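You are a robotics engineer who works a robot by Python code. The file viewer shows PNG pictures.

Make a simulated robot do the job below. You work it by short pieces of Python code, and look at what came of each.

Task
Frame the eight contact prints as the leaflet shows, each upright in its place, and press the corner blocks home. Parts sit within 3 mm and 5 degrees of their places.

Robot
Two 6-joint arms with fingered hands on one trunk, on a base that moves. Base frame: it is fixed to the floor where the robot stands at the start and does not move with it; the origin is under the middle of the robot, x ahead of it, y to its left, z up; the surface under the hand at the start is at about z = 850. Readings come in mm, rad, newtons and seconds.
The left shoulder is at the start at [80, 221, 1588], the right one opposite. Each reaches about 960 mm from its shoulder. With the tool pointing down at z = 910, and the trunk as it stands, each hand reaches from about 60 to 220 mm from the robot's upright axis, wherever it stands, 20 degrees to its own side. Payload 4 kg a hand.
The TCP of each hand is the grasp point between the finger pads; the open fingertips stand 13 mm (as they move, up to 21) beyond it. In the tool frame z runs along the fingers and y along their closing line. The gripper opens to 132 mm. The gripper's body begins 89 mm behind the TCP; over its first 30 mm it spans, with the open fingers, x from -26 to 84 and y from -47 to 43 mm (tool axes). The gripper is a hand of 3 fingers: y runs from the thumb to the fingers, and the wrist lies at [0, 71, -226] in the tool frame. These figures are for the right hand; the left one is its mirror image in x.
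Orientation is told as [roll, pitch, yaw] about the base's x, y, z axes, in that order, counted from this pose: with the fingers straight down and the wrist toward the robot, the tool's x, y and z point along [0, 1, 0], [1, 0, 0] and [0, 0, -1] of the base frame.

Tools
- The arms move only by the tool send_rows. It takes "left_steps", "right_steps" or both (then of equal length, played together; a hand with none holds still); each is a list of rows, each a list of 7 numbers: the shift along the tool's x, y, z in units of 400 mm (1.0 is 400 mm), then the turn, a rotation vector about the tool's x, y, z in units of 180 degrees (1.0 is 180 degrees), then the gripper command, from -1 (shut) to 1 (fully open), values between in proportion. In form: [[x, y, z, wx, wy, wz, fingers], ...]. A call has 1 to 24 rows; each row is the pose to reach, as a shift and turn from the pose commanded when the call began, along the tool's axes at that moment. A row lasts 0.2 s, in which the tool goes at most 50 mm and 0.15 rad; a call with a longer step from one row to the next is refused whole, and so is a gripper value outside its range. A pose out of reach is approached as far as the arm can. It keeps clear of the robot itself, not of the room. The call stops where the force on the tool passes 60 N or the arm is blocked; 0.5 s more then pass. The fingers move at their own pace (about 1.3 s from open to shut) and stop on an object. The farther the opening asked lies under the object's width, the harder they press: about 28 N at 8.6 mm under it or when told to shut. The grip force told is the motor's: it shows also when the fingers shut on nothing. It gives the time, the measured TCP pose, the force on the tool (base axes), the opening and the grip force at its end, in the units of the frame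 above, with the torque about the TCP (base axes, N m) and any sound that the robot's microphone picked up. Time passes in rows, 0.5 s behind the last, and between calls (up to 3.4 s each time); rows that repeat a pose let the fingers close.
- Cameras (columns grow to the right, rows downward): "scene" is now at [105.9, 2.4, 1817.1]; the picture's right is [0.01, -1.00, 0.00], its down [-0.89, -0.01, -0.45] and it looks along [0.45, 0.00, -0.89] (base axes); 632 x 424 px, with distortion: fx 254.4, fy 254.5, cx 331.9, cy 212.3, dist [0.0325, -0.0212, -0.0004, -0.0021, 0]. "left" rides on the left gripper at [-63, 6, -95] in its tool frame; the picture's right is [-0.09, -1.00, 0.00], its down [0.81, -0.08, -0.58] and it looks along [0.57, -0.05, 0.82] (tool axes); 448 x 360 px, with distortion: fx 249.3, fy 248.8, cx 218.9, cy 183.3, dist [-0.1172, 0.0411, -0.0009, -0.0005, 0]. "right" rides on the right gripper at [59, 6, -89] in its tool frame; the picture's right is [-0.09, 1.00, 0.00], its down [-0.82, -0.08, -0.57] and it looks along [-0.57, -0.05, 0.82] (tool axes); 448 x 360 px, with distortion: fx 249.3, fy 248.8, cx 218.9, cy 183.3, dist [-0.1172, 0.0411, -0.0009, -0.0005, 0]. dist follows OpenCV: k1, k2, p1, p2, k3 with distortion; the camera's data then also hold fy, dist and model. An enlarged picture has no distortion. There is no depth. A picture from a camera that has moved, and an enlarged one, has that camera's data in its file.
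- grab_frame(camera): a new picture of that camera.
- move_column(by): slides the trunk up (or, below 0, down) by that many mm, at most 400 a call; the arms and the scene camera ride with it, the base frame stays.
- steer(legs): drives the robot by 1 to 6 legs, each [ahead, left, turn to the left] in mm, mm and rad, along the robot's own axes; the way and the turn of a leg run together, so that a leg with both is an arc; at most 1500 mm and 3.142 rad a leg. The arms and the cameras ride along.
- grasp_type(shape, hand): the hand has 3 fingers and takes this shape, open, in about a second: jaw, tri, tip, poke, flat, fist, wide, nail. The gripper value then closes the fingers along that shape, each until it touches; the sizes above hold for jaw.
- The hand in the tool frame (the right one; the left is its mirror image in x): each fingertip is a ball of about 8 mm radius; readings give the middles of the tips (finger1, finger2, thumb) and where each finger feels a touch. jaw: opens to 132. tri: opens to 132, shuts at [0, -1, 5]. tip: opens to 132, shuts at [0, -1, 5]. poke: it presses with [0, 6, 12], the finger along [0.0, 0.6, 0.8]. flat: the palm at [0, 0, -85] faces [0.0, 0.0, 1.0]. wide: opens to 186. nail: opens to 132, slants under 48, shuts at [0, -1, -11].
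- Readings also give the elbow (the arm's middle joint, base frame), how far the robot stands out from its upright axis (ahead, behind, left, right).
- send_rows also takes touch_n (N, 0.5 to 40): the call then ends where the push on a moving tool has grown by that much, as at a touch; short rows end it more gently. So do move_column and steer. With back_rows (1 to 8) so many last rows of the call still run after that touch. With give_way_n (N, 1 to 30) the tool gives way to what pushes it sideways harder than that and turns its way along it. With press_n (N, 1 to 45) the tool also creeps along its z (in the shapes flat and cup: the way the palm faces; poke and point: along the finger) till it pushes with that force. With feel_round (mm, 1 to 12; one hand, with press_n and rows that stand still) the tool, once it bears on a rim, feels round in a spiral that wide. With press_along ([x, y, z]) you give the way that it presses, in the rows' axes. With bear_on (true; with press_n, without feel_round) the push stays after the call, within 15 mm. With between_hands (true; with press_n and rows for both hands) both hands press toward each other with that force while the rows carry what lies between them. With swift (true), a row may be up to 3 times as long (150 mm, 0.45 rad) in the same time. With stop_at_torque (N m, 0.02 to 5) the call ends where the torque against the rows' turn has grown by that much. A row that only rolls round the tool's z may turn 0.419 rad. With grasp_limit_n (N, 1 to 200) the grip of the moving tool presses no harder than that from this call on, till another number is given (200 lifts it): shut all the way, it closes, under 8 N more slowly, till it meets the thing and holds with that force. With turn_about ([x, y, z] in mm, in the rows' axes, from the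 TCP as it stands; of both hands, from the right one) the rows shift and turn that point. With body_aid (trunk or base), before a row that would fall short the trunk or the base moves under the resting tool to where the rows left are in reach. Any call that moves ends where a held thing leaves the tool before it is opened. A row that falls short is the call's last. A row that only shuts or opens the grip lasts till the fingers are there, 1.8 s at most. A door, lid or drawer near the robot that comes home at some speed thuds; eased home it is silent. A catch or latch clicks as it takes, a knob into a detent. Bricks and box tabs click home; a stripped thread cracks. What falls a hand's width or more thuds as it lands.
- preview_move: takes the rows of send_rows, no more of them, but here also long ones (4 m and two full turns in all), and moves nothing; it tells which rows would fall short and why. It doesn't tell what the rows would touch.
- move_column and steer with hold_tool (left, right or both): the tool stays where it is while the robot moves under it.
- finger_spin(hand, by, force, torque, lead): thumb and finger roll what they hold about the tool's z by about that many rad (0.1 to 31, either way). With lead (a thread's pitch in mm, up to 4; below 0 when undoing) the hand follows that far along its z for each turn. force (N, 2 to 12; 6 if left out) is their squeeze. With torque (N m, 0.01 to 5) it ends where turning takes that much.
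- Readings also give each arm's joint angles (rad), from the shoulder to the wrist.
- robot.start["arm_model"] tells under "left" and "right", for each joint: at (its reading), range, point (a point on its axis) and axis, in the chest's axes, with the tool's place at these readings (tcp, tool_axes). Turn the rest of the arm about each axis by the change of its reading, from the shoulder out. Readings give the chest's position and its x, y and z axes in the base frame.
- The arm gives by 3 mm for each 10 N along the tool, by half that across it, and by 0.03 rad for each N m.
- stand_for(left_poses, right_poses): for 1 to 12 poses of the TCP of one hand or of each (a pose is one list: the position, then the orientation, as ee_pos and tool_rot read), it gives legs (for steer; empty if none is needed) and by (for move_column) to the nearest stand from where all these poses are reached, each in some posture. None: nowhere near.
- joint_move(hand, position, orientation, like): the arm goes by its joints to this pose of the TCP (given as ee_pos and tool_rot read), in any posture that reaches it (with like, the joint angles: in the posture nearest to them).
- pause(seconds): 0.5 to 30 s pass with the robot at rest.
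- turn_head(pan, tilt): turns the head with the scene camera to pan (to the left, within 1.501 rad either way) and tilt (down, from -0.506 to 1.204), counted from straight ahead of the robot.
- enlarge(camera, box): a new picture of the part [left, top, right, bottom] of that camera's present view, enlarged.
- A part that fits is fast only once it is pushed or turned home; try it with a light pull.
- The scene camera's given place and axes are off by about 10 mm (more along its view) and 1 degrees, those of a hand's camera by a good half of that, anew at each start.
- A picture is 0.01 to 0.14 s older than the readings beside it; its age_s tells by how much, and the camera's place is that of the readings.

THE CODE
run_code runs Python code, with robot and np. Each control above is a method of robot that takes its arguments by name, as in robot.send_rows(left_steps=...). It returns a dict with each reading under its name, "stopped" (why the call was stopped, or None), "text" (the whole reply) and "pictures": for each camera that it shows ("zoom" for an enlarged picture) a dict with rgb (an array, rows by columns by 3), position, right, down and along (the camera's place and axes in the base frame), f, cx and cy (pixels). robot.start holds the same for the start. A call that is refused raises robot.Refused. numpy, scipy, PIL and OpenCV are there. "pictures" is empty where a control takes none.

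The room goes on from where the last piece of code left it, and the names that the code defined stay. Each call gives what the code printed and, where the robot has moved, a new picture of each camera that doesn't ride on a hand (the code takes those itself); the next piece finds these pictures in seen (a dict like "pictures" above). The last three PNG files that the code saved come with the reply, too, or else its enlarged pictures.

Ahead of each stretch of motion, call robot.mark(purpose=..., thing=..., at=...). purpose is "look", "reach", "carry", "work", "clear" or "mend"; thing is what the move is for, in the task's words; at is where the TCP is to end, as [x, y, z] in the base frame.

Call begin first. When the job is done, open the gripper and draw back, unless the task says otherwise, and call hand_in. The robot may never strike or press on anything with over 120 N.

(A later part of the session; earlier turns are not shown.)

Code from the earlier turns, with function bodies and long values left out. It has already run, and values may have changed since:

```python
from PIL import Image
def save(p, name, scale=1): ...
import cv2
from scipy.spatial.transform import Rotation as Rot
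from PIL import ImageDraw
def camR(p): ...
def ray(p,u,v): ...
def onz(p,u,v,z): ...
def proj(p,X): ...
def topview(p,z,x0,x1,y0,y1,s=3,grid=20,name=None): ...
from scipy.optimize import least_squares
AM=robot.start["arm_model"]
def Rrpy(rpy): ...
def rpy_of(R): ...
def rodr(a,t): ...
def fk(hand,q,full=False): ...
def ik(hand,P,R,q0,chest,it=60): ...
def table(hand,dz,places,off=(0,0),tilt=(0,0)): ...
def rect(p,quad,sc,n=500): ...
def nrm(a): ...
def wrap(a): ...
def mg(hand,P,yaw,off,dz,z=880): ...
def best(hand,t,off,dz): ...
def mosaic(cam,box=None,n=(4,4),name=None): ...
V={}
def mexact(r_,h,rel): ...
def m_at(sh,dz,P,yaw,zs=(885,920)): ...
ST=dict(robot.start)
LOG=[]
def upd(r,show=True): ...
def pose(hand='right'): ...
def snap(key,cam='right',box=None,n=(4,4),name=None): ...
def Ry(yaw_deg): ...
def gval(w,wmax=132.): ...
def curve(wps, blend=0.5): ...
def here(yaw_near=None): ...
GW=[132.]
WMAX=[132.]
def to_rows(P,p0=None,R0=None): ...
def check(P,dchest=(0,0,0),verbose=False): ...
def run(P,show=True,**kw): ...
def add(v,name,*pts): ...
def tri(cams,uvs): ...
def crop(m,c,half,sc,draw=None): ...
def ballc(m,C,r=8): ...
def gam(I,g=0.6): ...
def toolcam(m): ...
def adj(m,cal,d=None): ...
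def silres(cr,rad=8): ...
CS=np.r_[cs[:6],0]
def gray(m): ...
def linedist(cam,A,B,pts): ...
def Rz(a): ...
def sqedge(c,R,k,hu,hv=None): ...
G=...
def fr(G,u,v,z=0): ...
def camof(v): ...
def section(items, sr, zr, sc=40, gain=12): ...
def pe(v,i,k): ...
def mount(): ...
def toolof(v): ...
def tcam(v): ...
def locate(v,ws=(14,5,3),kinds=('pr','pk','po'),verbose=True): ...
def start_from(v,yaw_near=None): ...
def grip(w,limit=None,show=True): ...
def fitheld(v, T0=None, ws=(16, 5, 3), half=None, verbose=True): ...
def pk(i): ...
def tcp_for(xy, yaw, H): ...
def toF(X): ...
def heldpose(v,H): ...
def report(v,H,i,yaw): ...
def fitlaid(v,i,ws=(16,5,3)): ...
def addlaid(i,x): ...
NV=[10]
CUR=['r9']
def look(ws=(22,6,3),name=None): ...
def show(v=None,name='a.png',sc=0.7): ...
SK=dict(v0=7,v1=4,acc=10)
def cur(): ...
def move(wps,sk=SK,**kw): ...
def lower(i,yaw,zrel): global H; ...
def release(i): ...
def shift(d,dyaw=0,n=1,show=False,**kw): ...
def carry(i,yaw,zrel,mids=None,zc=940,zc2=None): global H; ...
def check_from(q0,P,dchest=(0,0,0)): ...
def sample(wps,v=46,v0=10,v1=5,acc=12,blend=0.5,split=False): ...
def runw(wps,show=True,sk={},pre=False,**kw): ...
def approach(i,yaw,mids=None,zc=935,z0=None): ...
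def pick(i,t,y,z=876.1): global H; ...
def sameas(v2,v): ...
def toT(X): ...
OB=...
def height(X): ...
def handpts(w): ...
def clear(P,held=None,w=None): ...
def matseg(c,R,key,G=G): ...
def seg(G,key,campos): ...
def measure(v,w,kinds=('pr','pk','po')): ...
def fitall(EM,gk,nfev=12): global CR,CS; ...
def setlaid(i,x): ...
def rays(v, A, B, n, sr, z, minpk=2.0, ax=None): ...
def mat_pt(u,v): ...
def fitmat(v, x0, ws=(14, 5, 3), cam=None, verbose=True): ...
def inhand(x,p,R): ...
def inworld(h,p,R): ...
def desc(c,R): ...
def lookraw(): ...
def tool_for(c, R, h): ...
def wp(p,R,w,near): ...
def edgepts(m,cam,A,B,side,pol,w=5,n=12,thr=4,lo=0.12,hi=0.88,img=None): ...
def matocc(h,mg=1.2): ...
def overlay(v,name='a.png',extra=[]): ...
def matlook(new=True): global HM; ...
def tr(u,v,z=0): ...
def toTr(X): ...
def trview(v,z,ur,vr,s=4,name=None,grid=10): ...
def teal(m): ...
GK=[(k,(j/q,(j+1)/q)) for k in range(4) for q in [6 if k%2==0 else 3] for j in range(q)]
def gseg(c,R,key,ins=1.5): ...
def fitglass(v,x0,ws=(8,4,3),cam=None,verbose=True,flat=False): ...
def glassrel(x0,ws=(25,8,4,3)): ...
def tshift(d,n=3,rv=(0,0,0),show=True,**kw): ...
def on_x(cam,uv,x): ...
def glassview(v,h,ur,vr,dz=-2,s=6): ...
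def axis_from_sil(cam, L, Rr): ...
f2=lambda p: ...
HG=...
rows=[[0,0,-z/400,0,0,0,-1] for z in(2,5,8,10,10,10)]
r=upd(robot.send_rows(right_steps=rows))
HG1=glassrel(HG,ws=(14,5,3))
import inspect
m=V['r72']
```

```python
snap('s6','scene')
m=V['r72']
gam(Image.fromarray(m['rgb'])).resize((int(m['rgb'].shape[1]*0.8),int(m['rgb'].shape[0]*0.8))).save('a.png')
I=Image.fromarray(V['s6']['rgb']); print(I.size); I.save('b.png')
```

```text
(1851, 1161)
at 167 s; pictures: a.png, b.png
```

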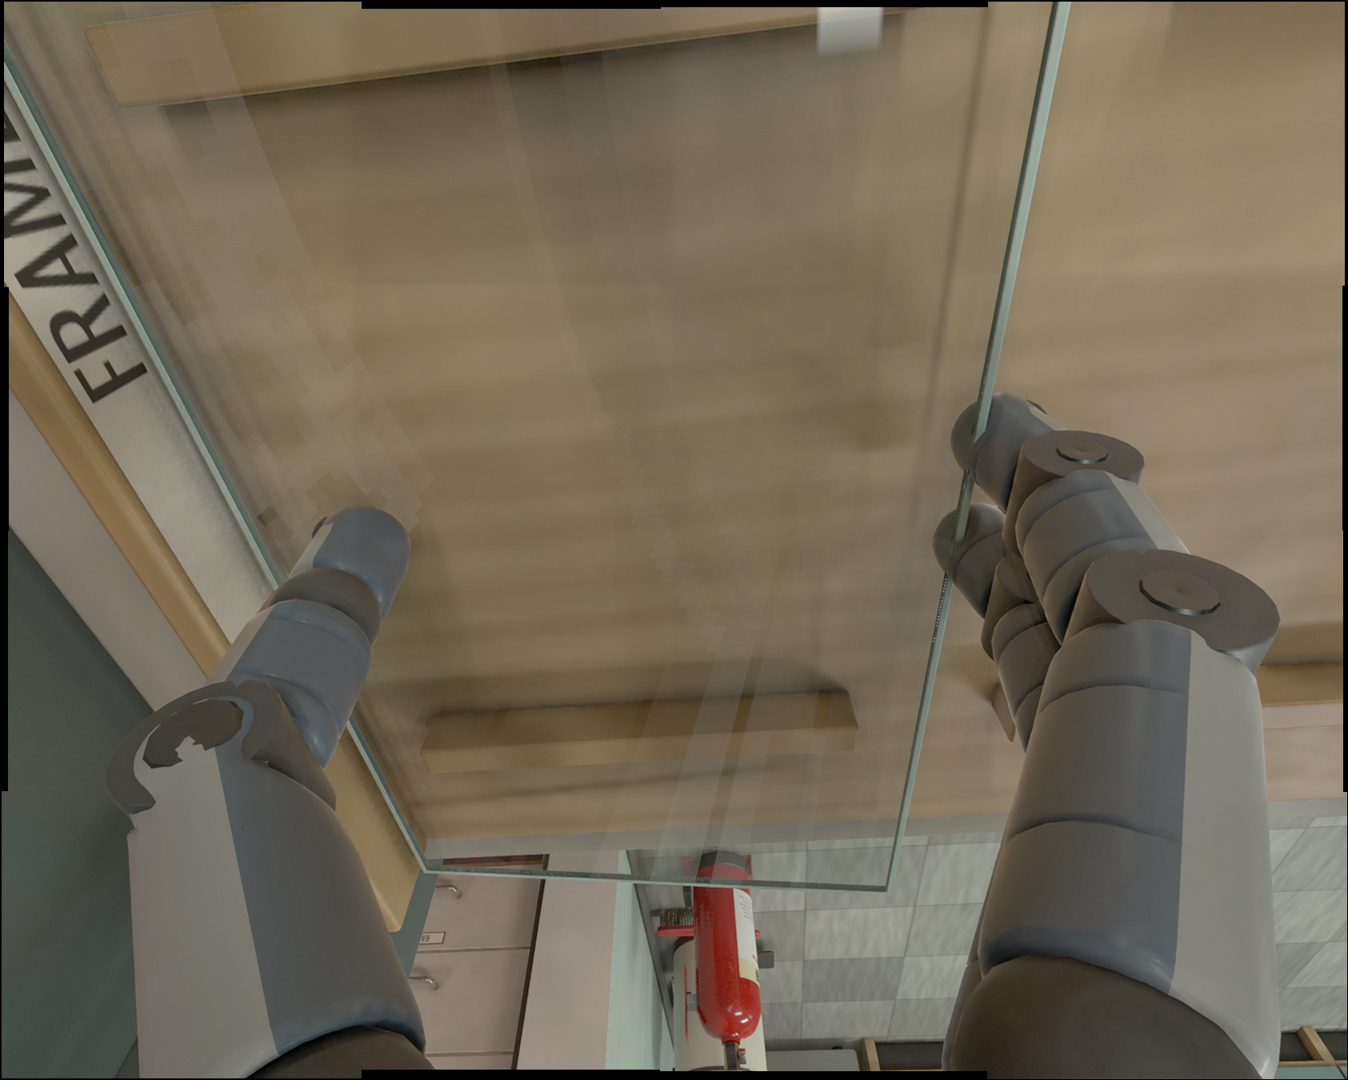

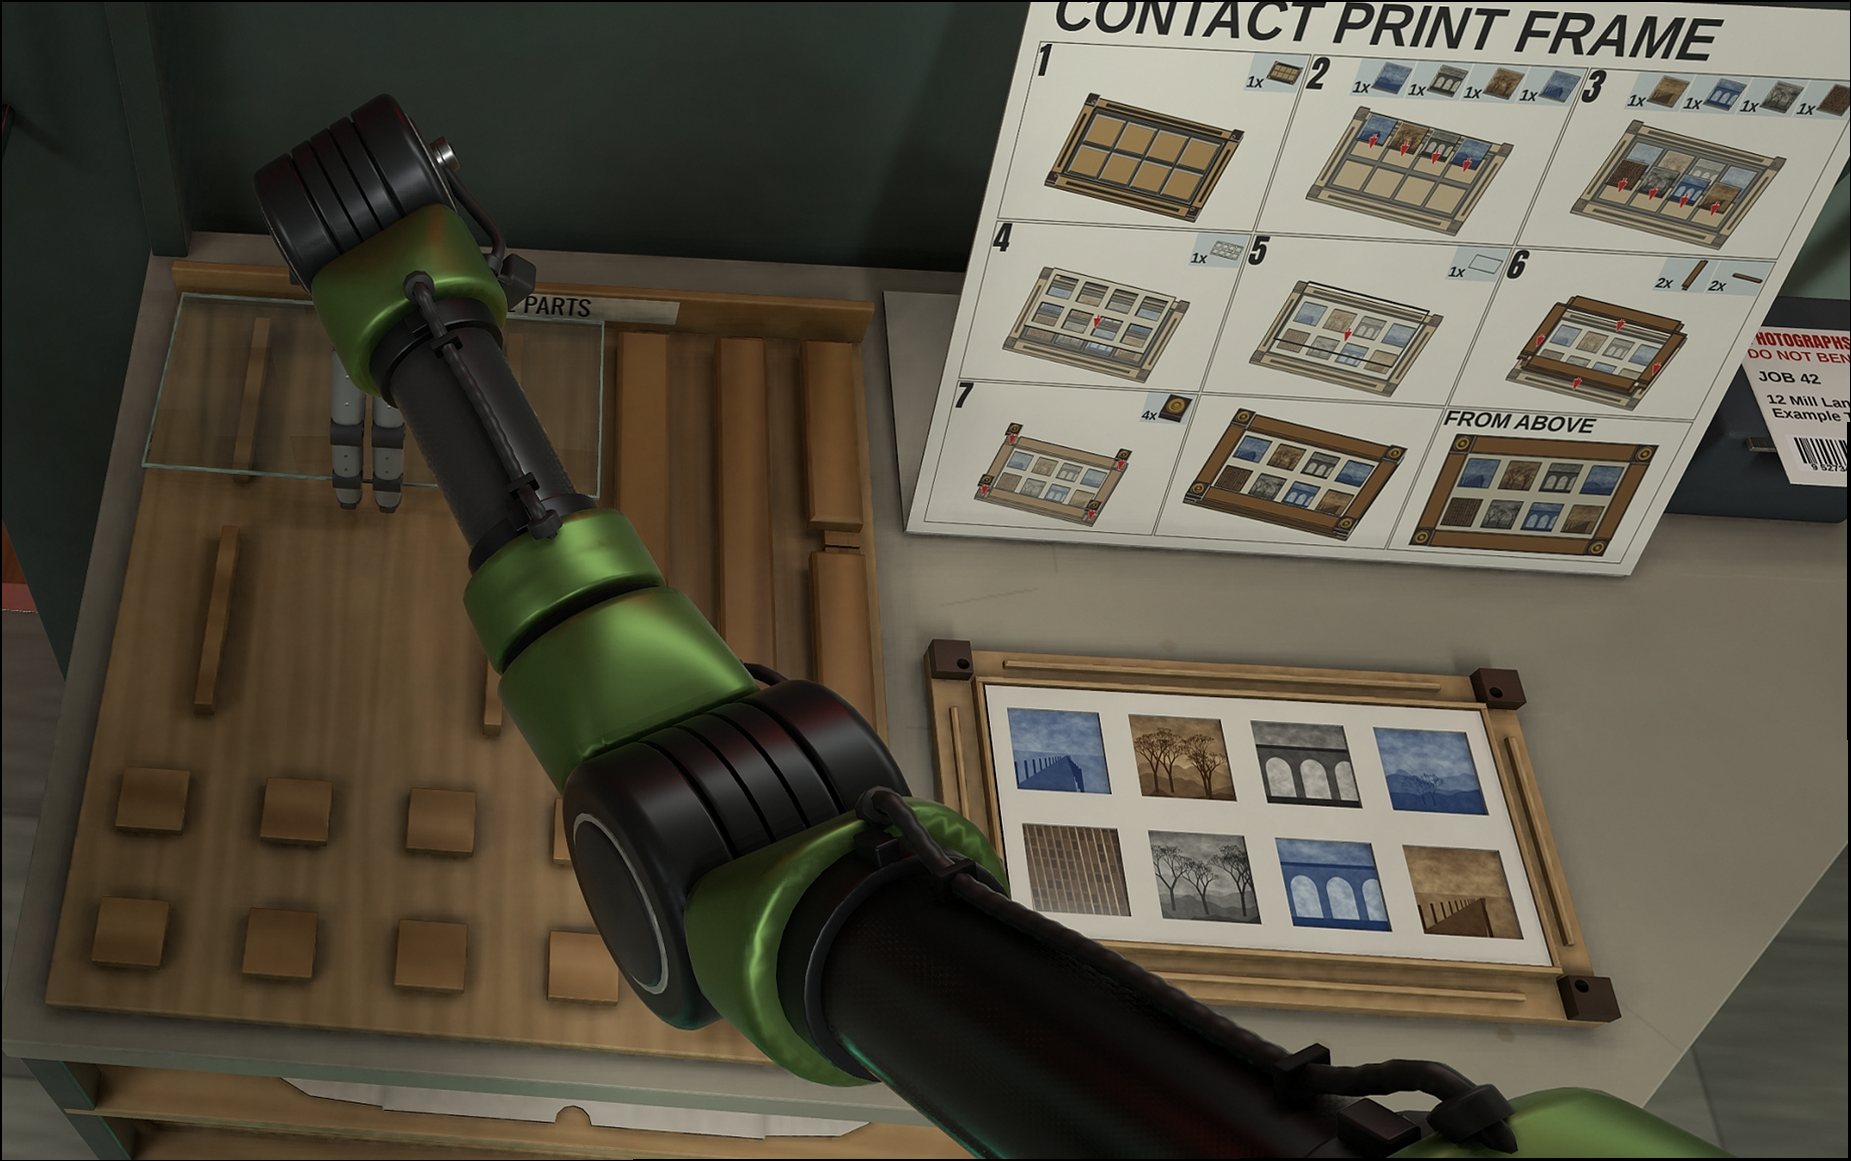

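```python
for l in LOG[-14:]:
    print(l.get('time'),l.get('stopped'),l.get('right_ee_pos'),np.round(np.degrees(l.get('right_tool_rot',[0,0,0])),1),'F',l.get('right_contact_force'),'T',l.get('right_wrist_torque'),'w',l.get('right_gripper_width'),'gf',l.get('right_grip_force'),l.get('right_shape'))
    print('     tips',l.get('right_fingertips'),'touch',l.get('right_touch'))
ims=[gam(Image.fromarray(V[k]['rgb'])).resize((842,675)) for k in ['r66','r67','r68','r69','r70','r71']]
W=Image.new('RGB',(842*2,675*3))
for i,I in enumerate(ims): W.paste(I,((i%2)*842,(i//2)*675))
W.save('a.png')
for k in ['r66','r67','r68','r69','r70','r71','r72']: print(k,V[k]['tcp'],V[k]['tips'].tolist())
```

```text
139.1 None [471.9, -205.5, 1038.9] [  0.3   0.2 175.1] F [-0.2, 0.2, -0.4] T [-0.01, 0.0, -0.02] w 186.1 gf 0.0 wide
     tips [[11.9, 102.3, -11.9], [-11.8, 101.2, -11.7], [0.2, -101.7, -14.2]] touch None
141.9 None [518.6, 113.4, 1039.2] [  0.4   0.3 175.2] F [1.2, 1.6, -0.7] T [-0.01, 0.0, 0.02] w 186.1 gf 0.0 wide
     tips [[11.9, 102.3, -11.9], [-11.6, 101.7, -13.3], [0.4, -102.7, -15.5]] touch None
143.8 None [518.1, 111.8, 934.7] [  0.3   0.3 175. ] F [-0.3, 0.5, 0.9] T [0.0, 0.0, 0.03] w 186.1 gf 0.1 wide
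     tips [[11.9, 102.3, -11.9], [-11.6, 101.7, -13.3], [0.4, -102.7, -15.5]] touch None
146.6 None [742.9, 246.3, 904.1] [  0.1   0.2 175.2] F [1.0, -0.9, 0.1] T [0.0, -0.02, -0.01] w 152.6 gf 0.0 wide
     tips [[11.3, 85.3, -1.0], [-11.9, 84.7, -1.2], [-0.6, -86.5, -3.1]] touch None
148.8 stopped in row 7 (right hand): the force on the tool changed by as much as was asked; the commanded pose now lies on the row's line, as far along as the tool got [741.7, 246.4, 879.8] [  0.1   0.5 175. ] F [-0.9, -0.3, 2.5] T [-0.01, -0.13, 0.02] w 152.4 gf 0.0 wide
     tips [[11.3, 85.3, -1.0], [-11.9, 84.7, -1.2], [0.7, -86.7, -3.3]] touch [None, None, [-0.3, -86.8, 4.5]]
151.1 None [723.8, 247.4, 877.2] [  0.1   1.1 175. ] F [0.7, -0.7, 4.7] T [-0.04, -0.36, -0.01] w 151.1 gf 0.0 wide
     tips [[11.3, 85.3, -1.0], [-11.9, 84.7, -1.2], [0.7, -86.7, -3.3]] touch [None, None, [0.0, -87.0, 4.5]]
153.2 None [756.7, 244.4, 877.0] [ -0.1  -0.7 174.9] F [1.3, 0.1, 0.9] T [-0.01, -0.02, -0.03] w 158.2 gf 0.1 wide
     tips [[11.6, 86.1, -2.8], [-11.4, 84.2, -2.6], [0.4, -85.7, -2.3]] touch None
154.2 None [754.8, 245.9, 875.0] [ -0.1  -0.7 174.9] F [0.6, 0.8, 0.3] T [-0.03, -0.01, -0.02] w 158.2 gf 0.0 wide
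     tips [[11.6, 86.1, -2.8], [-11.4, 84.2, -2.6], [0.4, -85.7, -2.3]] touch None
155.5 None [755.0, 245.8, 875.5] [ -0.1  -0.6 174.9] F [0.3, -0.6, 1.5] T [-0.02, 0.01, -0.03] w 148.2 gf 7.9 wide
     tips [[11.6, 80.4, 1.0], [-12.3, 79.9, 1.7], [0.0, -82.1, 0.9]] touch [[12.7, 73.7, 0.2], [-12.5, 73.1, 1.2], [-0.2, -73.1, -0.4]]
157.2 stopped in row 6 (right hand): the held thing left the tool; the commanded pose is now the measured one [751.2, 246.0, 891.7] [  0.   -1.1 175. ] F [0.5, 0.1, 0.2] T [0.01, 0.0, 0.0] w 117.6 gf 0.1 wide
     tips [[11.6, 64.7, 6.6], [-11.2, 65.9, 5.8], [0.2, -66.6, 5.0]] touch None
162.8 None [755.4, 245.1, 893.7] [  0.   -1.1 175. ] F [-0.5, 0.1, 1.1] T [0.03, 0.01, -0.03] w 154.5 gf 0.0 wide
     tips [[11.8, 85.6, -2.1], [-12.4, 85.9, -1.6], [-0.2, -86.5, -2.8]] touch None
164.5 None [755.9, 244.3, 868.9] [  0.   -1.1 175. ] F [0.5, 0.8, -0.4] T [0.0, -0.01, -0.02] w 154.6 gf 0.1 wide
     tips [[11.8, 85.6, -2.1], [-12.4, 85.9, -1.6], [-0.2, -86.5, -2.8]] touch None
165.6 None [755.9, 245.2, 871.5] [ -0.1  -0.7 175. ] F [-0.2, -1.1, 2.7] T [-0.03, -0.14, 0.01] w 150.1 gf 20.1 wide
     tips [[12.0, 80.4, 1.0], [-12.1, 80.7, 0.8], [-0.3, -81.1, -0.3]] touch [[11.9, 75.4, -3.4], [-11.7, 75.4, -3.6], [-0.5, -72.3, -4.9]]
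167.4 None [758.4, 245.8, 888.2] [ -0.2   0.9 175.1] F [-4.0, -0.3, 14.8] T [-0.14, -1.09, -0.03] w 117.9 gf 20.5 wide
     tips [[12.5, 61.1, 8.1], [-12.3, 59.8, 6.3], [-0.6, -61.2, 6.3]] touch [[12.0, 56.0, 2.7], [-11.2, 55.8, 3.0], [0.2, -65.4, 14.5]]
r66 [754.8 245.9 875. ] [[11.6, 86.1, -2.8], [-11.4, 84.2, -2.6], [0.4, -85.7, -2.3]]
r67 [755.  245.8 875.5] [[11.6, 80.4, 1.0], [-12.3, 79.9, 1.7], [0.0, -82.1, 0.9]]
r68 [751.2 246.  891.7] [[11.6, 64.7, 6.6], [-11.2, 65.9, 5.8], [0.2, -66.6, 5.0]]
r69 [755.4 245.1 893.7] [[11.8, 85.6, -2.1], [-12.4, 85.9, -1.6], [-0.2, -86.5, -2.8]]
r70 [755.9 244.3 868.9] [[11.8, 85.6, -2.1], [-12.4, 85.9, -1.6], [-0.2, -86.5, -2.8]]
r71 [755.9 245.2 871.5] [[12.0, 80.4, 1.0], [-12.1, 80.7, 0.8], [-0.3, -81.1, -0.3]]
r72 [758.4 245.8 888.2] [[12.5, 61.1, 8.1], [-12.3, 59.8, 6.3], [-0.6, -61.2, 6.3]]
at 167 s; pictures: none, as the robot has not moved
```

```python
for k,nm in [('r67','a.png'),('r71','b.png')]:
    gam(Image.fromarray(V[k]['rgb'])).resize((1180,945)).save(nm)
```

```text
at 167 s; pictures: a.png, b.png
```

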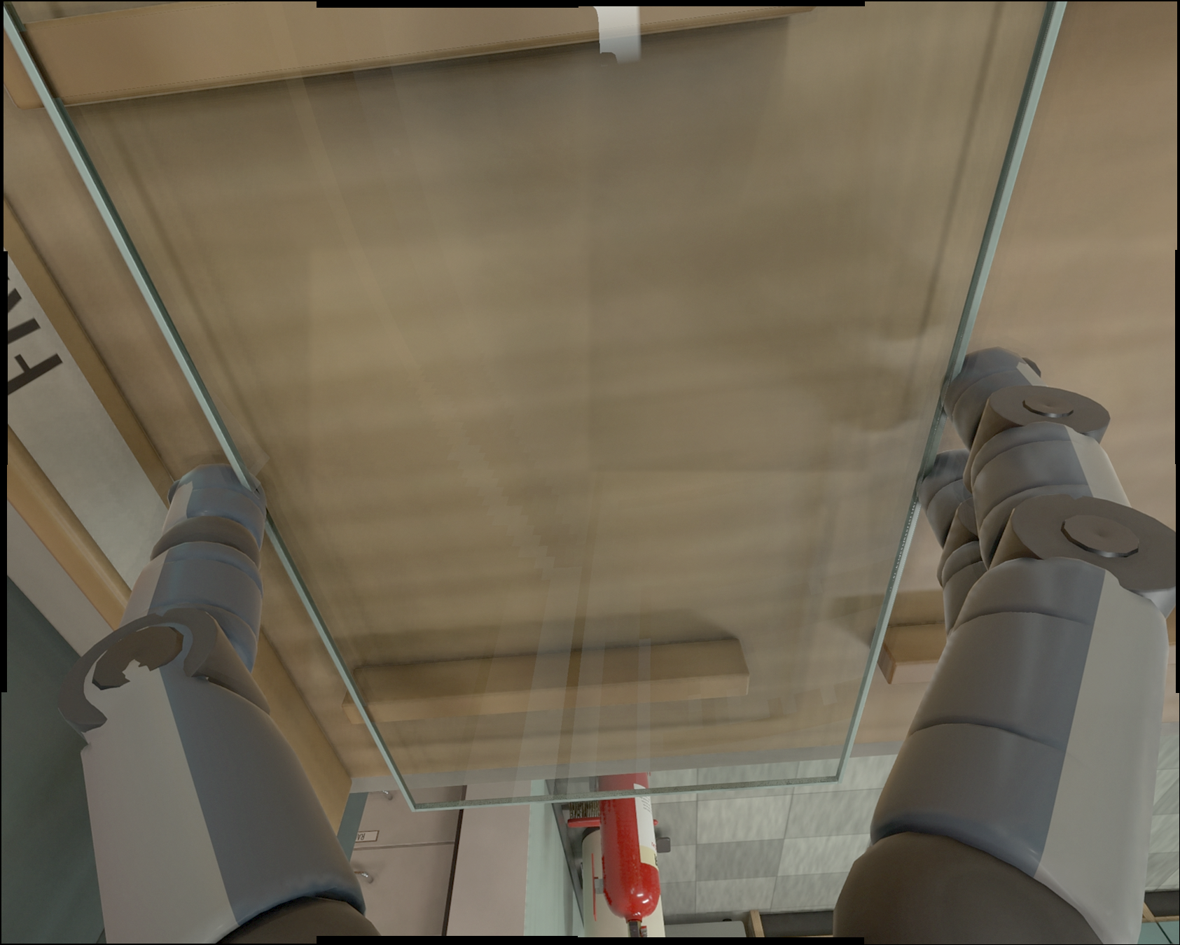

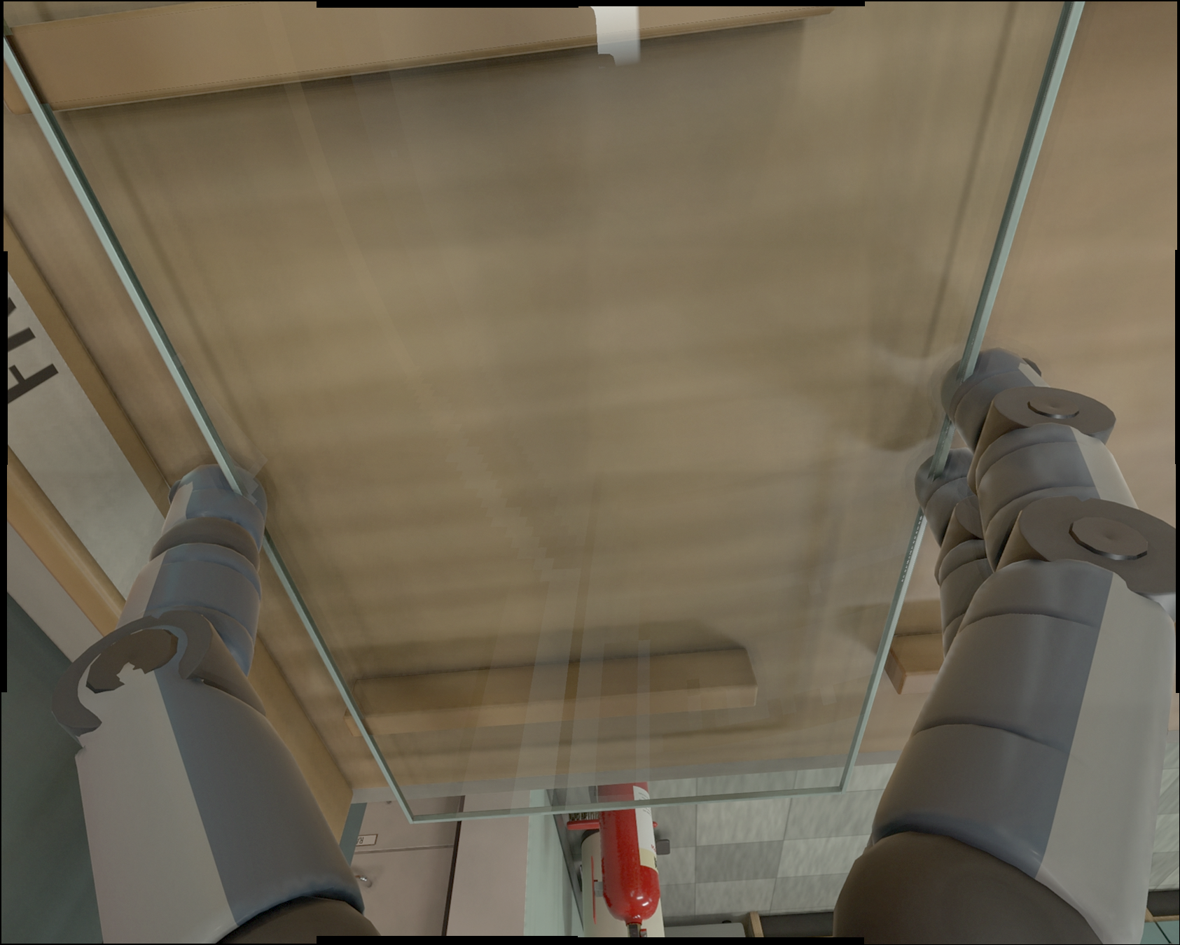

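```python
def onx(cam,u,v,x):
    o,d=ray(cam,u,v); return o+d*(x-o[0])/d[0]
c=tcam('r71')
for nm,uv,x in [('dip',(1050,407),22),('pip',(1110,537),23),('tip',(985,388),12),('thumb pip',(135,660),11),('thumb tip',(217,500),0),('th dip',(203,545),5)]:
    print('r71',nm,np.round(onx(c,uv[0]/0.7,uv[1]/0.7,x),1))
c=tcam('r72')
for nm,uv,x in [('dip',(1082,453),22),('pip',(1180,590),23),('tip',(997,438),12),('thumb pip',(188,735),11),('thumb tip',(362,550),0),('th dip',(325,600),5)]:
    print('r72',nm,np.round(onx(c,uv[0]/0.8,uv[1]/0.8,x),1))
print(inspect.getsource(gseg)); print(GK)
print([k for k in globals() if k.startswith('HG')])
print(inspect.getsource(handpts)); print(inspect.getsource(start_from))
print(OB)
```

```text
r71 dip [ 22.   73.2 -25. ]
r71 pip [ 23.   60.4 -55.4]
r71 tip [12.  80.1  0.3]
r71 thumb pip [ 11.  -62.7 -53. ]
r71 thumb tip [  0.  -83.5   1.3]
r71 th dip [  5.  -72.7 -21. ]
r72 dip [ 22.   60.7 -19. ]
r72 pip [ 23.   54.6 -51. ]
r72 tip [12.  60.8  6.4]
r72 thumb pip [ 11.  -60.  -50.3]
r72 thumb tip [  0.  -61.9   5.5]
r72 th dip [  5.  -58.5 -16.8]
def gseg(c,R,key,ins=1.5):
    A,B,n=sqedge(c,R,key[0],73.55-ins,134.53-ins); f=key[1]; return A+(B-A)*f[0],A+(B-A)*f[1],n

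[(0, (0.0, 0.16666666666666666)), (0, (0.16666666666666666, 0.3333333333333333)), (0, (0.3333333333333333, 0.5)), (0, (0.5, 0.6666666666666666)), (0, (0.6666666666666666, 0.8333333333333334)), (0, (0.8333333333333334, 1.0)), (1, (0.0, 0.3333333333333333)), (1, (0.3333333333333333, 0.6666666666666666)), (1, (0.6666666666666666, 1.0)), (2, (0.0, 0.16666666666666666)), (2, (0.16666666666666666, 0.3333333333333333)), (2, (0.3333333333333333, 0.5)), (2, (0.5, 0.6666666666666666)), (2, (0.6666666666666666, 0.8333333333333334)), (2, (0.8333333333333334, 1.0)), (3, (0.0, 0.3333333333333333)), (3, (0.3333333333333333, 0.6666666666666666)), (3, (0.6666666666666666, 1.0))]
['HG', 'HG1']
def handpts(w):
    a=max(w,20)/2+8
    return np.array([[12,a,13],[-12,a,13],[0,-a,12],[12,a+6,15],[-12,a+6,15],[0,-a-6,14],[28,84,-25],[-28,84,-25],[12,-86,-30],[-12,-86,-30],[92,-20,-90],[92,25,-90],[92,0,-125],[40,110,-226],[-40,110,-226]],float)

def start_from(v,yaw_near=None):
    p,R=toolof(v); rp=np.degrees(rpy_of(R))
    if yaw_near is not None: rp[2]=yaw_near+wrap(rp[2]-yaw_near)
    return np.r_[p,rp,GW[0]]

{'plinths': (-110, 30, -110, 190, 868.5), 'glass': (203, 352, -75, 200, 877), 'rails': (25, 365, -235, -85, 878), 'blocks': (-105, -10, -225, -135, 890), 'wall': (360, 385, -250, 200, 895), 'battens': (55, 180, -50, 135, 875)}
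at 167 s; pictures: none, as the robot has not moved
```

```python
print(HG1)
def glasscorners(h):
    R=Rot.from_rotvec(h[3:]).as_matrix(); return np.array([h[:3]+R@[a*73.55,b*134.53,0] for a,b in[(-1,-1),(-1,1),(1,1),(1,-1)]])
c=tcam('r72')
# hand-picked points on edges (0.8 scale)
edges={'near':[(1060,5),(1020,220),(985,410),(940,620),(890,885)],'left':[(890,887),(660,878),(430,868)],'far':[(428,868),(350,730),(280,585),(150,345),(8,75)]}
def res(y):
    C=glasscorners(y); R=Rot.from_rotvec(y[3:]).as_matrix(); C=C-R[:,2]*1
    o=[]
    for nm,(i,j) in {'near':(0,1),'left':(1,2),'far':(2,3)}.items():
        o.append(linedist(c,C[i],C[j],np.array(edges[nm])/0.8))
    return np.concatenate(o)
s=least_squares(res,HG1,x_scale='jac'); print(s.x,np.round(s.fun,1))
h=fitglass('r72',s.x,ws=(8,4,3))
p,R=toolof('r72'); cg,Rg=inworld(h,p,R); print(h,desc(cg,Rg))
print('in tool',np.round(glasscorners(h),1))
Cw=p+glasscorners(h)@R.T; print('tray',np.round([toTr(x) for x in Cw],1))
p1,R1=toolof('r71'); c1,Rg1=inworld(HG1,p1,R1); print(desc(c1,Rg1)); print(np.round([toTr(x) for x in p1+glasscorners(HG1)@R1.T],1))
```

```text
[ 1.05 -2.35 -5.16 -2.25  2.21  0.01]
[  0.01 -18.04   8.68  -2.28   2.26  -0.1 ] [ 1.6 -0.7 -3.1  2.   0.1  0.2 -0.4  0.2  1.6 -4.1  3.1 -0.6 -0. ]
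glass fit: edges [5, 3, 5, 0] res 0.12 out 0
[  0.62 -17.91   7.68  -2.28   2.26  -0.11] at [773.79 244.01 880.32] tilt [-0.    4.88] yaw -5.39
in tool [[ 134.5   56.4   -0.4]
 [-134.6   54.1    1. ]
 [-133.2  -92.2   15.7]
 [ 135.8  -89.9   14.4]]
tray [[  85.4 -133.8  886.6]
 [  87.8  135.3  886.6]
 [ 234.3  134.   874.1]
 [ 232.  -135.1  874.1]]
at [757.1  242.95 875.97] tilt [-0.79  1.14] yaw -5.85
[[  67.6 -135.7  879.3]
 [  72.   133.3  875.6]
 [ 219.1  130.9  872.7]
 [ 214.6 -138.1  876.4]]
at 167 s; pictures: none, as the robot has not moved
```

```python
def toolview(v,x,yr,zr,s=10,pts=()):
    ys=np.arange(yr[0],yr[1],1/s); zs=np.arange(zr[0],zr[1],1/s); Y,Z=np.meshgrid(ys,zs)
    X=np.stack([np.full(Y.size,x),Y.ravel(),Z.ravel()],1); uv=proj(tcam(v),X).astype(np.float32).reshape(Y.shape+(2,))
    I=gam(Image.fromarray(cv2.remap(V[v]['rgb'],uv[...,0],uv[...,1],cv2.INTER_CUBIC)),0.55); d=ImageDraw.Draw(I)
    for z in range(int(zr[0]),int(zr[1]),10):
        d.text((0,(z-zr[0])*s-5),str(z),fill=(255,255,0))
        for y in range(int(yr[0]),int(yr[1]),10): d.ellipse([(y-yr[0])*s-1,(z-zr[0])*s-1,(y-yr[0])*s+1,(z-zr[0])*s+1],fill=(0,255,0))
    for y in range(int(yr[0]),int(yr[1]),10): d.text(((y-yr[0])*s,0),str(y),fill=(255,255,0))
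    for y,z in pts: d.ellipse([(y-yr[0])*s-3,(z-zr[0])*s-3,(y-yr[0])*s+3,(z-zr[0])*s+3],fill=(255,0,0))
    return I
W=Image.new('RGB',(1500,1200))
for i,k in enumerate(['r67','r71','r72']):
    o=0 if i<2 else 20
    W.paste(toolview(k,0,(-100+o,-50+o),(-30,30)),(i*500,0)); W.paste(toolview(k,12,(50-o,100-o),(-30,30)),(i*500,600))
W.save('a.png')
for k in ['r67','r71']:
    hh=fitglass(k,HG1,ws=(25,8,4,3)); print(k,hh); print(np.round(glasscorners(hh),1))
```

```text
glass fit: edges [5, 3, 5, 0] res 0.14 out 0
r67 [ 0.33  0.02 -1.63 -2.21  2.22  0.01]
[[ 135.1   73.1   -1.2]
 [-134.    74.    -0.6]
 [-134.5  -73.1   -2.1]
 [ 134.6  -74.    -2.7]]
glass fit: edges [5, 3, 5, 0] res 0.17 out 0
r71 [ 0.03  0.38 -5.01 -2.21  2.22  0.02]
[[ 134.7   73.7   -4. ]
 [-134.4   74.1   -3.8]
 [-134.6  -73.    -6. ]
 [ 134.5  -73.3   -6.3]]
at 167 s; pictures: a.png
```

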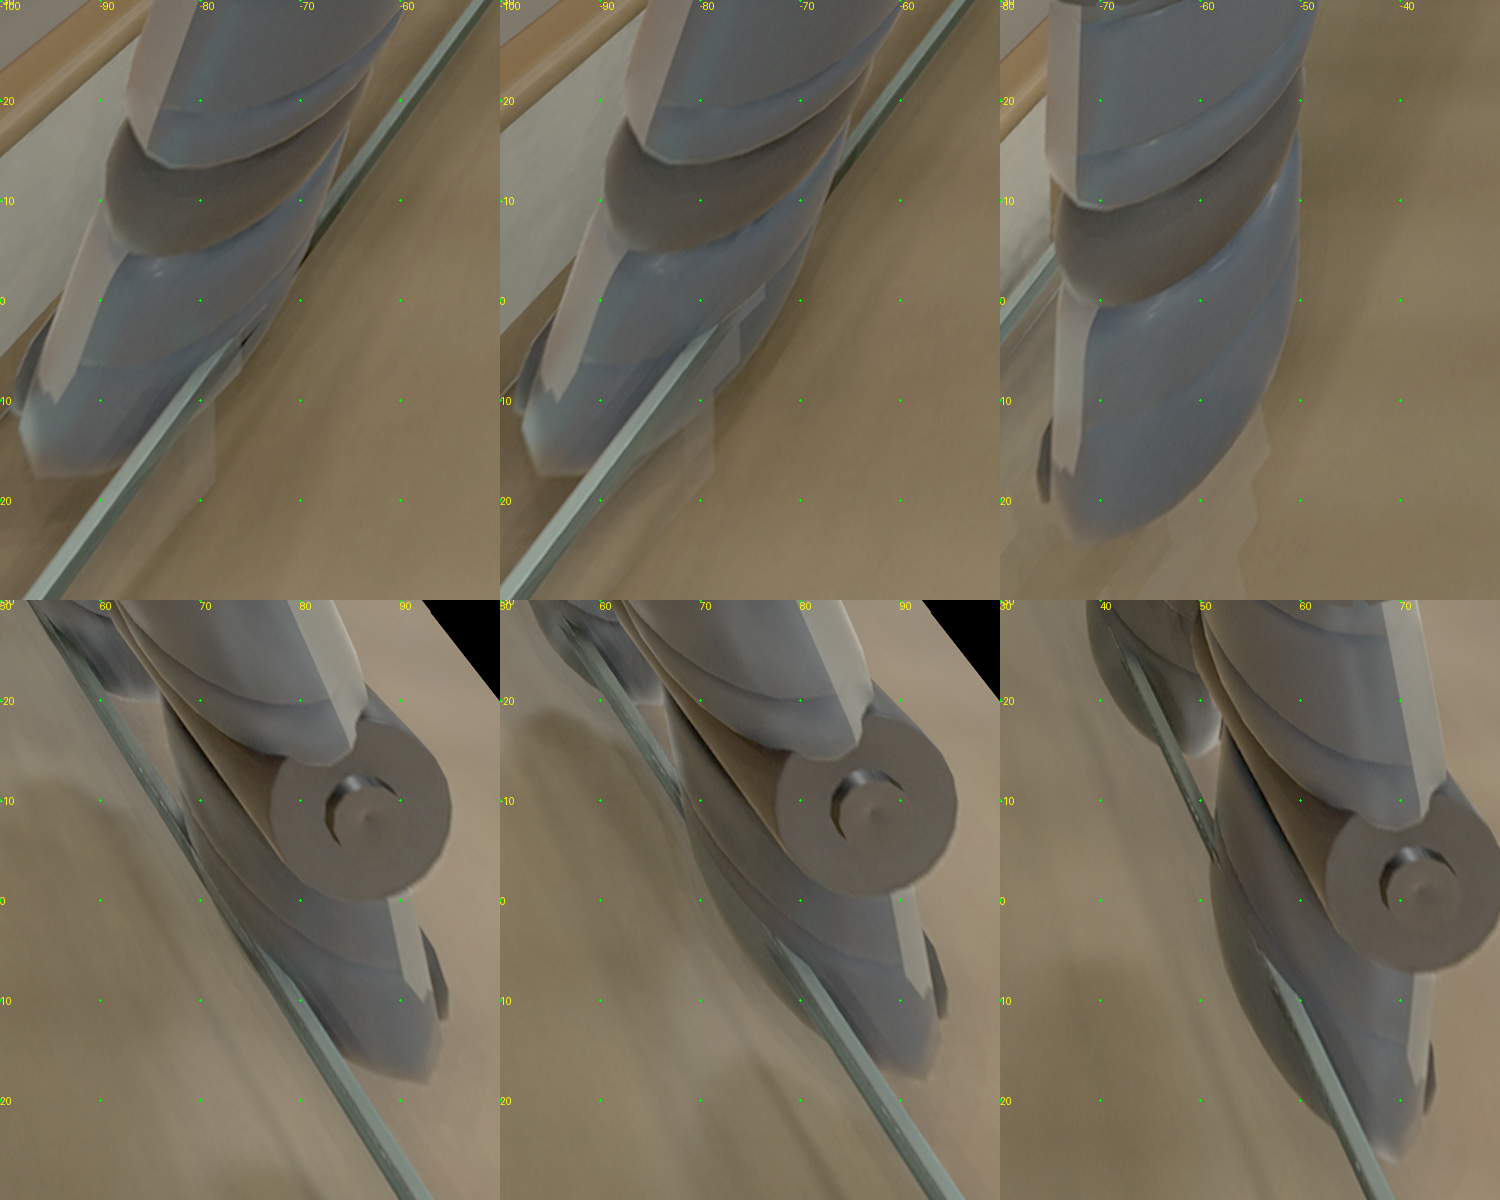

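```python
print(sorted(set(tuple(np.round(l['robot x, y, heading'],0)) for l in LOG if 'robot x, y, heading' in l)))
print(robot.start['arm_model']['left'])
m=mosaic('scene',None,(3,2)); gam(Image.fromarray(m['rgb'])).resize((1400,int(1400*m['rgb'].shape[0]/m['rgb'].shape[1]))).save('a.png')
```

```text
[(np.float64(-31.0), np.float64(151.0), np.float64(-0.0)), (np.float64(-31.0), np.float64(152.0), np.float64(-0.0)), (np.float64(2.0), np.float64(-86.0), np.float64(0.0)), (np.float64(49.0), np.float64(232.0), np.float64(0.0))]
{'at': [0.71367, 0.56496, 0.0, 0.8889, -0.47316, -1.97362, -0.78435], 'range': [[-1.8675, 1.8675], [-1.15192, 2.16421], [0.0, 0.0], [0.03491, 2.56563], [-2.86234, 2.86234], [-2.00713, 2.00713], [-3.00197, 3.00197]], 'point': [[74.6, 219.1, 104.2], [75.0, 219.2, 0.6], [120.8, 258.7, -94.2], [251.9, 371.9, -295.1], [330.9, 440.2, -345.2], [505.6, 591.4, -371.6], [460.9, 591.5, -425.5]], 'axis': [[-0.0032, -0.001, 1.0], [0.6546, -0.7559, 0.0013], [0.0, 0.0, 0.0], [0.6546, -0.7559, 0.0013], [-0.7511, -0.6503, 0.1136], [0.544, -0.7072, -0.4516], [0.6385, -0.0003, 0.7696]], 'slides': [False, False, False, False, False, False, False], 'tcp': [436.1, 591.6, -597.6], 'tool_axes': [[-0.0005, 1.0, 0.0008], [1.0, 0.0004, 0.0056], [0.0056, 0.0008, -1.0]]}
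at 167 s; pictures: a.png
```

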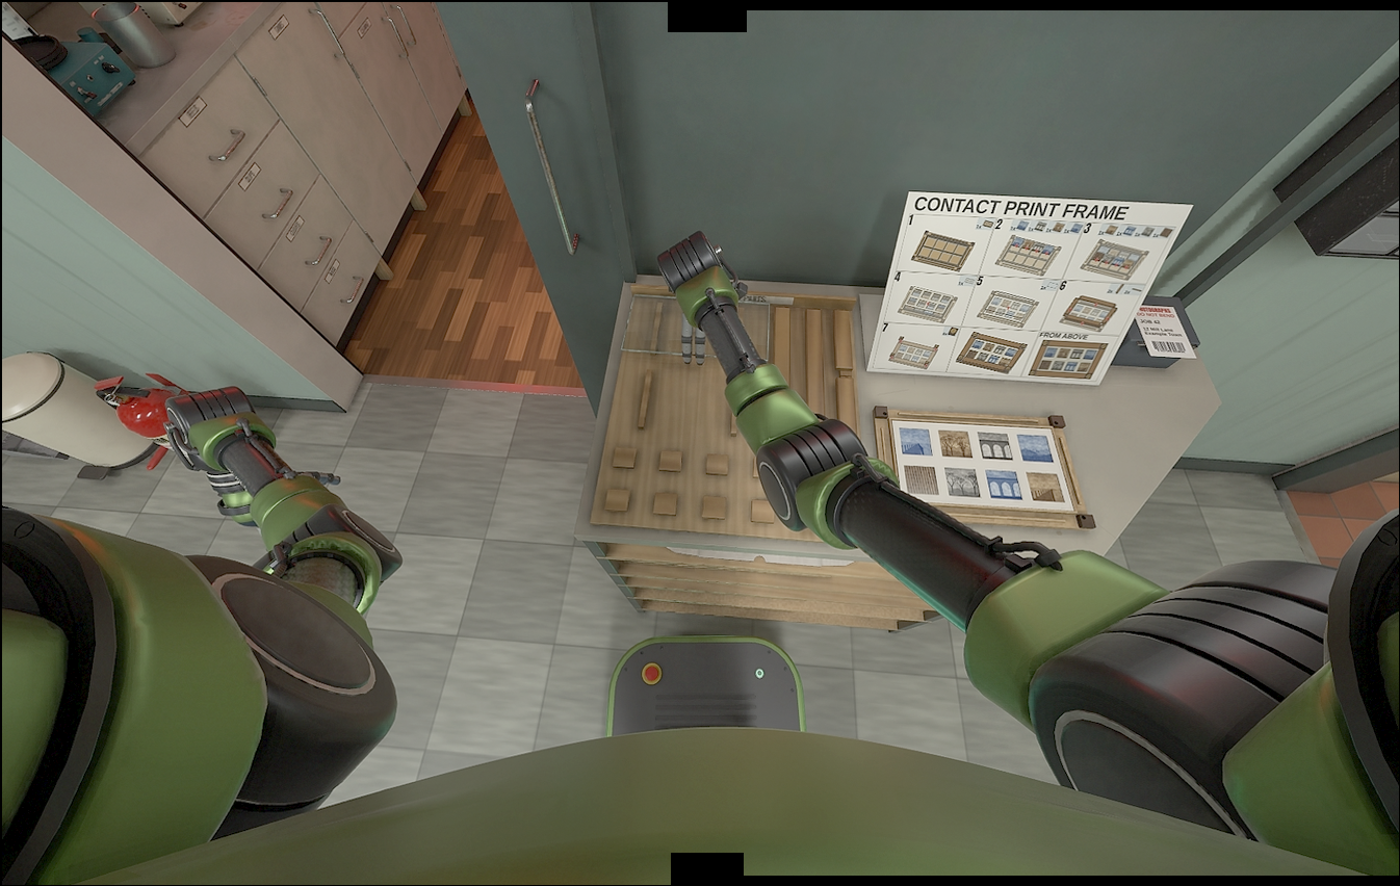

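```python
V['s7']=m; m['tcp'],m['Rt']=pose()
p0=robot.start['pictures']['scene']; print(p0['position'],p0['along'])
Image.fromarray(np.asarray(p0['rgb'])).resize((632*2,424*2),Image.BICUBIC).save('b.png')
sc=m['rgb'].shape[1]/1400; c=camof('s7')
for nm,uv,z in [('door foot',(593,420),0),('threshold',(585,396),0),('threshold L',(363,383),0),('table back-left',(624,283),851.5),('table front-left',(575,538),851.5),('door/wall',(637,274),851.5)]:
    print(nm,np.round(onz(c,uv[0]*sc,uv[1]*sc,z)),np.round(toTr(onz(c,uv[0]*sc,uv[1]*sc,z))))
mm=mosaic('scene',[200,10,330,160],(1,1)); V['s8']=mm; gam(Image.fromarray(mm['rgb'])).save('a.png'); print(mm['rgb'].shape)
```

```text
[ 105.9    2.4 1817.1] [ 0.45  0.   -0.89]
door foot [1077.  641.    0.] [428. 421.   0.]
threshold [1183.  682.    0.] [530. 471.   0.]
threshold L [1246. 1553.    0.] [ 519. 1345.    0.]
table back-left [917. 396. 852.] [290. 164. 852.]
table front-left [374. 437. 852.] [-255.  159.  852.]
door/wall [942. 371. 852.] [317. 141. 852.]
(421, 632, 3)
at 167 s; pictures: b.png, a.png
```

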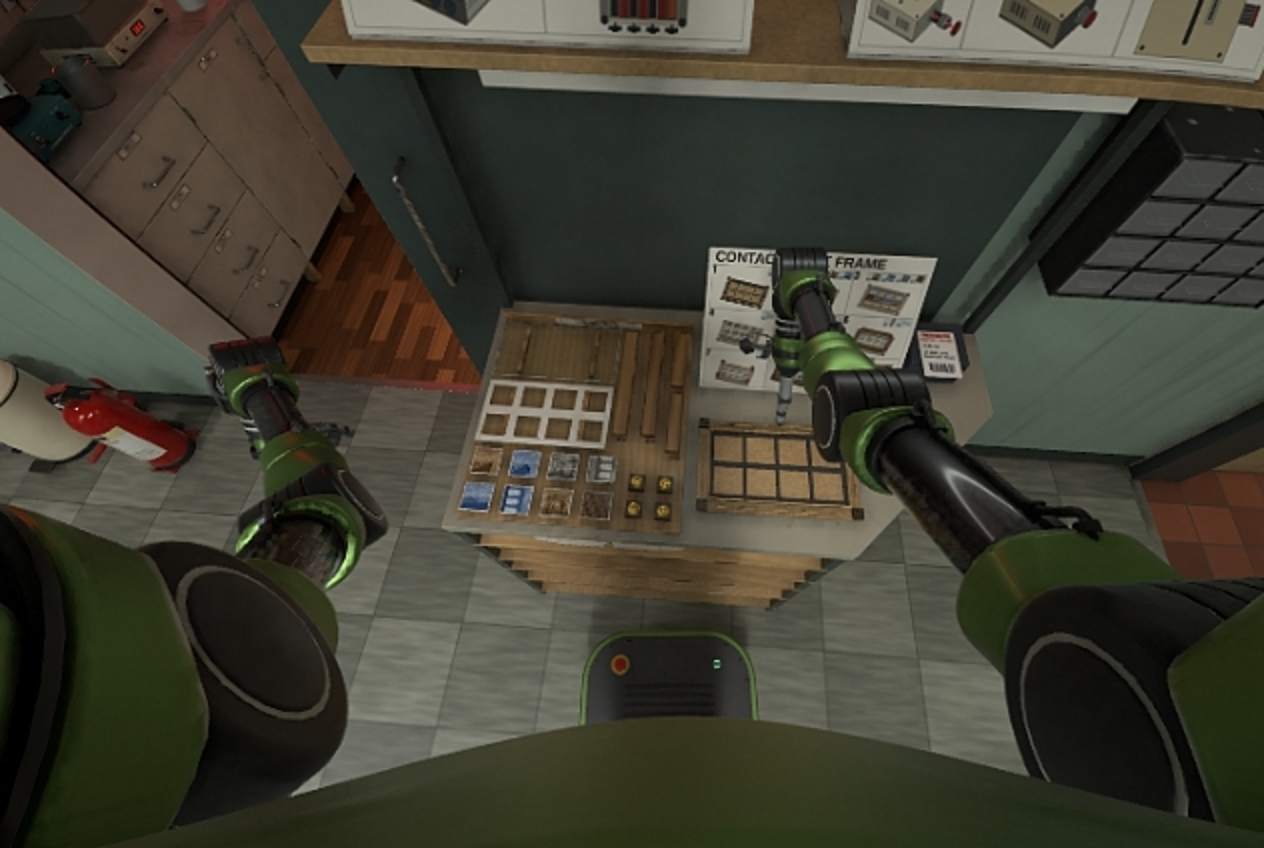

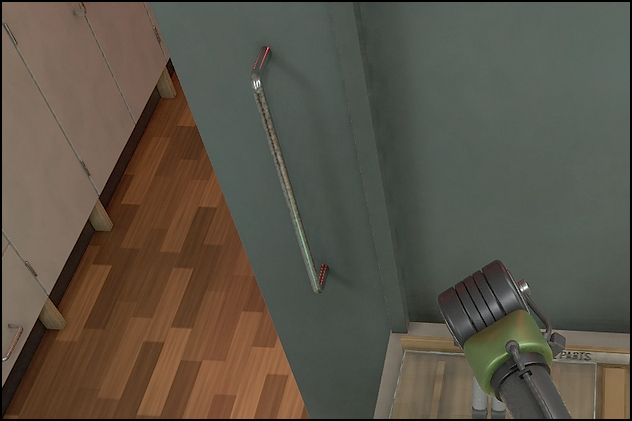

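```python
p0=robot.start['pictures']['scene']
def undist_cam(p):
    o=dict(p); o['position']=np.array(p['position'],float)
    for k in('right','down','along'): o[k]=np.array(p[k],float)
    return o
c0=adj(undist_cam(p0),CS); c7=camof('s7'); sc=V['s7']['rgb'].shape[1]/1400
for nm,a,b in [('handle top',(396,178),(528,101)),('handle bottom',(452,284),(572,251)),('handle root top',(402,158),(536,82)),('handle root bot',(459,270),(577,236)),('leaflet top left',(709,247),(909,192)),('leaflet foot left',(700,386),(866,371)),('door edge',(513,300),(637,274))]:
    X=tri([c0,c7],[(a[0]/2-.25,a[1]/2-.25),(b[0]*sc,b[1]*sc)]); print(nm,np.round(X),np.round(toTr(X)))
for z in(1400,1450,1500,1550): print('shelf corner if z',z,np.round(onz(c0,303/2,45/2,z)),np.round(onz(c0,330/2,2/2,z)))
def Rcradle(yaw,th,hand):
    vh=Rz(np.radians(yaw))@np.array([0,1.,0]); Z=np.array([0,0,1.]); t=np.radians(th)
    if hand=='right': z=-np.cos(t)*Z+np.sin(t)*vh; y=np.cos(t)*vh+np.sin(t)*Z
    else: z=-np.cos(t)*Z-np.sin(t)*vh; y=np.cos(t)*vh-np.sin(t)*Z
    return np.stack([np.cross(y,z),y,z],1)
WO=70.
BR=np.array([0,-(WO/2+9),3.9]); BL=np.array([0,WO/2+8,5.])
def cradle(c,yaw,gap,zb,thr=28,thl=25):
    vh=Rz(np.radians(yaw))@np.array([0,1.,0]); RR,RL=Rcradle(yaw,thr,'right'),Rcradle(yaw,thl,'left')
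    br=np.r_[c[:2],zb]-vh*gap; bl=np.r_[c[:2],zb]+vh*gap
    return br-RR@BR,RR,bl-RL@BL,RL
ch=np.array(ST['chest position'])
def best(hand,p,R,ch,seeds):
    out=[]
    for q0 in seeds:
        q,e,mg_=ik(hand,p,R,q0,ch,it=150)
        if e<2e-3: out.append((round(mg_,2),tuple(np.round(q,2).tolist())))
    return sorted(set(out),reverse=True)[:4]
rng=np.random.default_rng(0)
def seeds(hand,n=25):
    lo=np.array([r[0] for r in AM[hand]['range']]); hi=np.array([r[1] for r in AM[hand]['range']]); return [np.array(ST[hand+'_joint angles'])]+[lo+(hi-lo)*rng.random(7) for _ in range(n)]
pr,RR,pl,RL=cradle(tr(160,22),-4.9,140,870)
print(np.degrees(rpy_of(RR)),np.degrees(rpy_of(RL)),pr,pl)
print('pick R',best('right',pr,RR,ch,seeds('right'))); print('pick L',best('left',pl,RL,ch,seeds('left')))
for bx in(20,-30,-100,-230):
    pr,RR,pl,RL=cradle(fr(G,0,0),-3.87,140,881); c2=np.array([bx,-235,ch[2]])
    print(bx,'place R',best('right',pr,RR,c2,seeds('right'))); print('   place L',best('left',pl,RL,c2,seeds('left')))
```

```text
handle top [ 925.  488. 1202.] [ 290.  256. 1202.]
handle bottom [921. 487. 932.] [286. 254. 932.]
handle root top [ 974.  484. 1205.] [ 339.  256. 1205.]
handle root bot [976. 485. 920.] [341. 258. 920.]
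leaflet top left [ 833.  -80. 1122.] [ 247. -318. 1122.]
leaflet foot left [697. -74. 848.] [ 110. -323.  848.]
door edge [937. 370. 859.] [311. 140. 859.]
shelf corner if z 1400 [ 958.  538. 1400.] [1082.  534. 1400.]
shelf corner if z 1450 [ 857.  476. 1450.] [ 967.  472. 1450.]
shelf corner if z 1500 [ 757.  413. 1500.] [ 852.  410. 1500.]
shelf corner if z 1550 [ 657.  351. 1550.] [ 738.  348. 1550.]
[  0.   -28.    89.91] [ 0.   25.   89.91] [775.65 162.84 894.1 ] [775.95 368.97 892.7 ]
pick R [(np.float64(0.48), (-0.17, 0.92, 0.0, 0.57, -0.21, -1.53, -1.39))]
pick L []
20 place R []
   place L [(np.float64(0.19), (0.14, 0.06, 0.0, 1.79, 1.18, -1.82, 1.78)), (np.float64(0.19), (0.14, 0.06, 0.0, 1.79, -1.96, 1.82, -1.36))]
-30 place R []
   place L [(np.float64(0.21), (0.13, 0.19, 0.0, 1.63, 1.17, -1.79, 1.75)), (np.float64(0.21), (0.13, 0.19, 0.0, 1.63, -1.97, 1.79, -1.39))]
-100 place R [(np.float64(0.08), (-0.17, 0.42, 0.0, 1.48, -0.22, -1.93, -1.47))]
   place L [(np.float64(0.26), (0.11, 0.39, 0.0, 1.36, 1.16, -1.75, 1.69)), (np.float64(0.26), (0.11, 0.39, 0.0, 1.36, -1.99, 1.75, -1.46))]
-230 place R [(np.float64(0.41), (-0.14, 0.87, 0.0, 0.7, -0.21, -1.6, -1.43))]
   place L [(np.float64(0.27), (0.09, 0.98, 0.0, 0.31, 1.13, -1.53, 1.28)), (np.float64(0.27), (0.09, 0.98, 0.0, 0.31, 1.13, -1.53, 1.27)), (np.float64(0.26), (0.09, 0.98, 0.0, 0.3, -2.01, 1.53, -1.87)), (np.float64(0.08), (0.09, 1.07, 0.0, 0.12, 1.13, -1.49, 1.19))]
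at 167 s; pictures: none, as the robot has not moved
```

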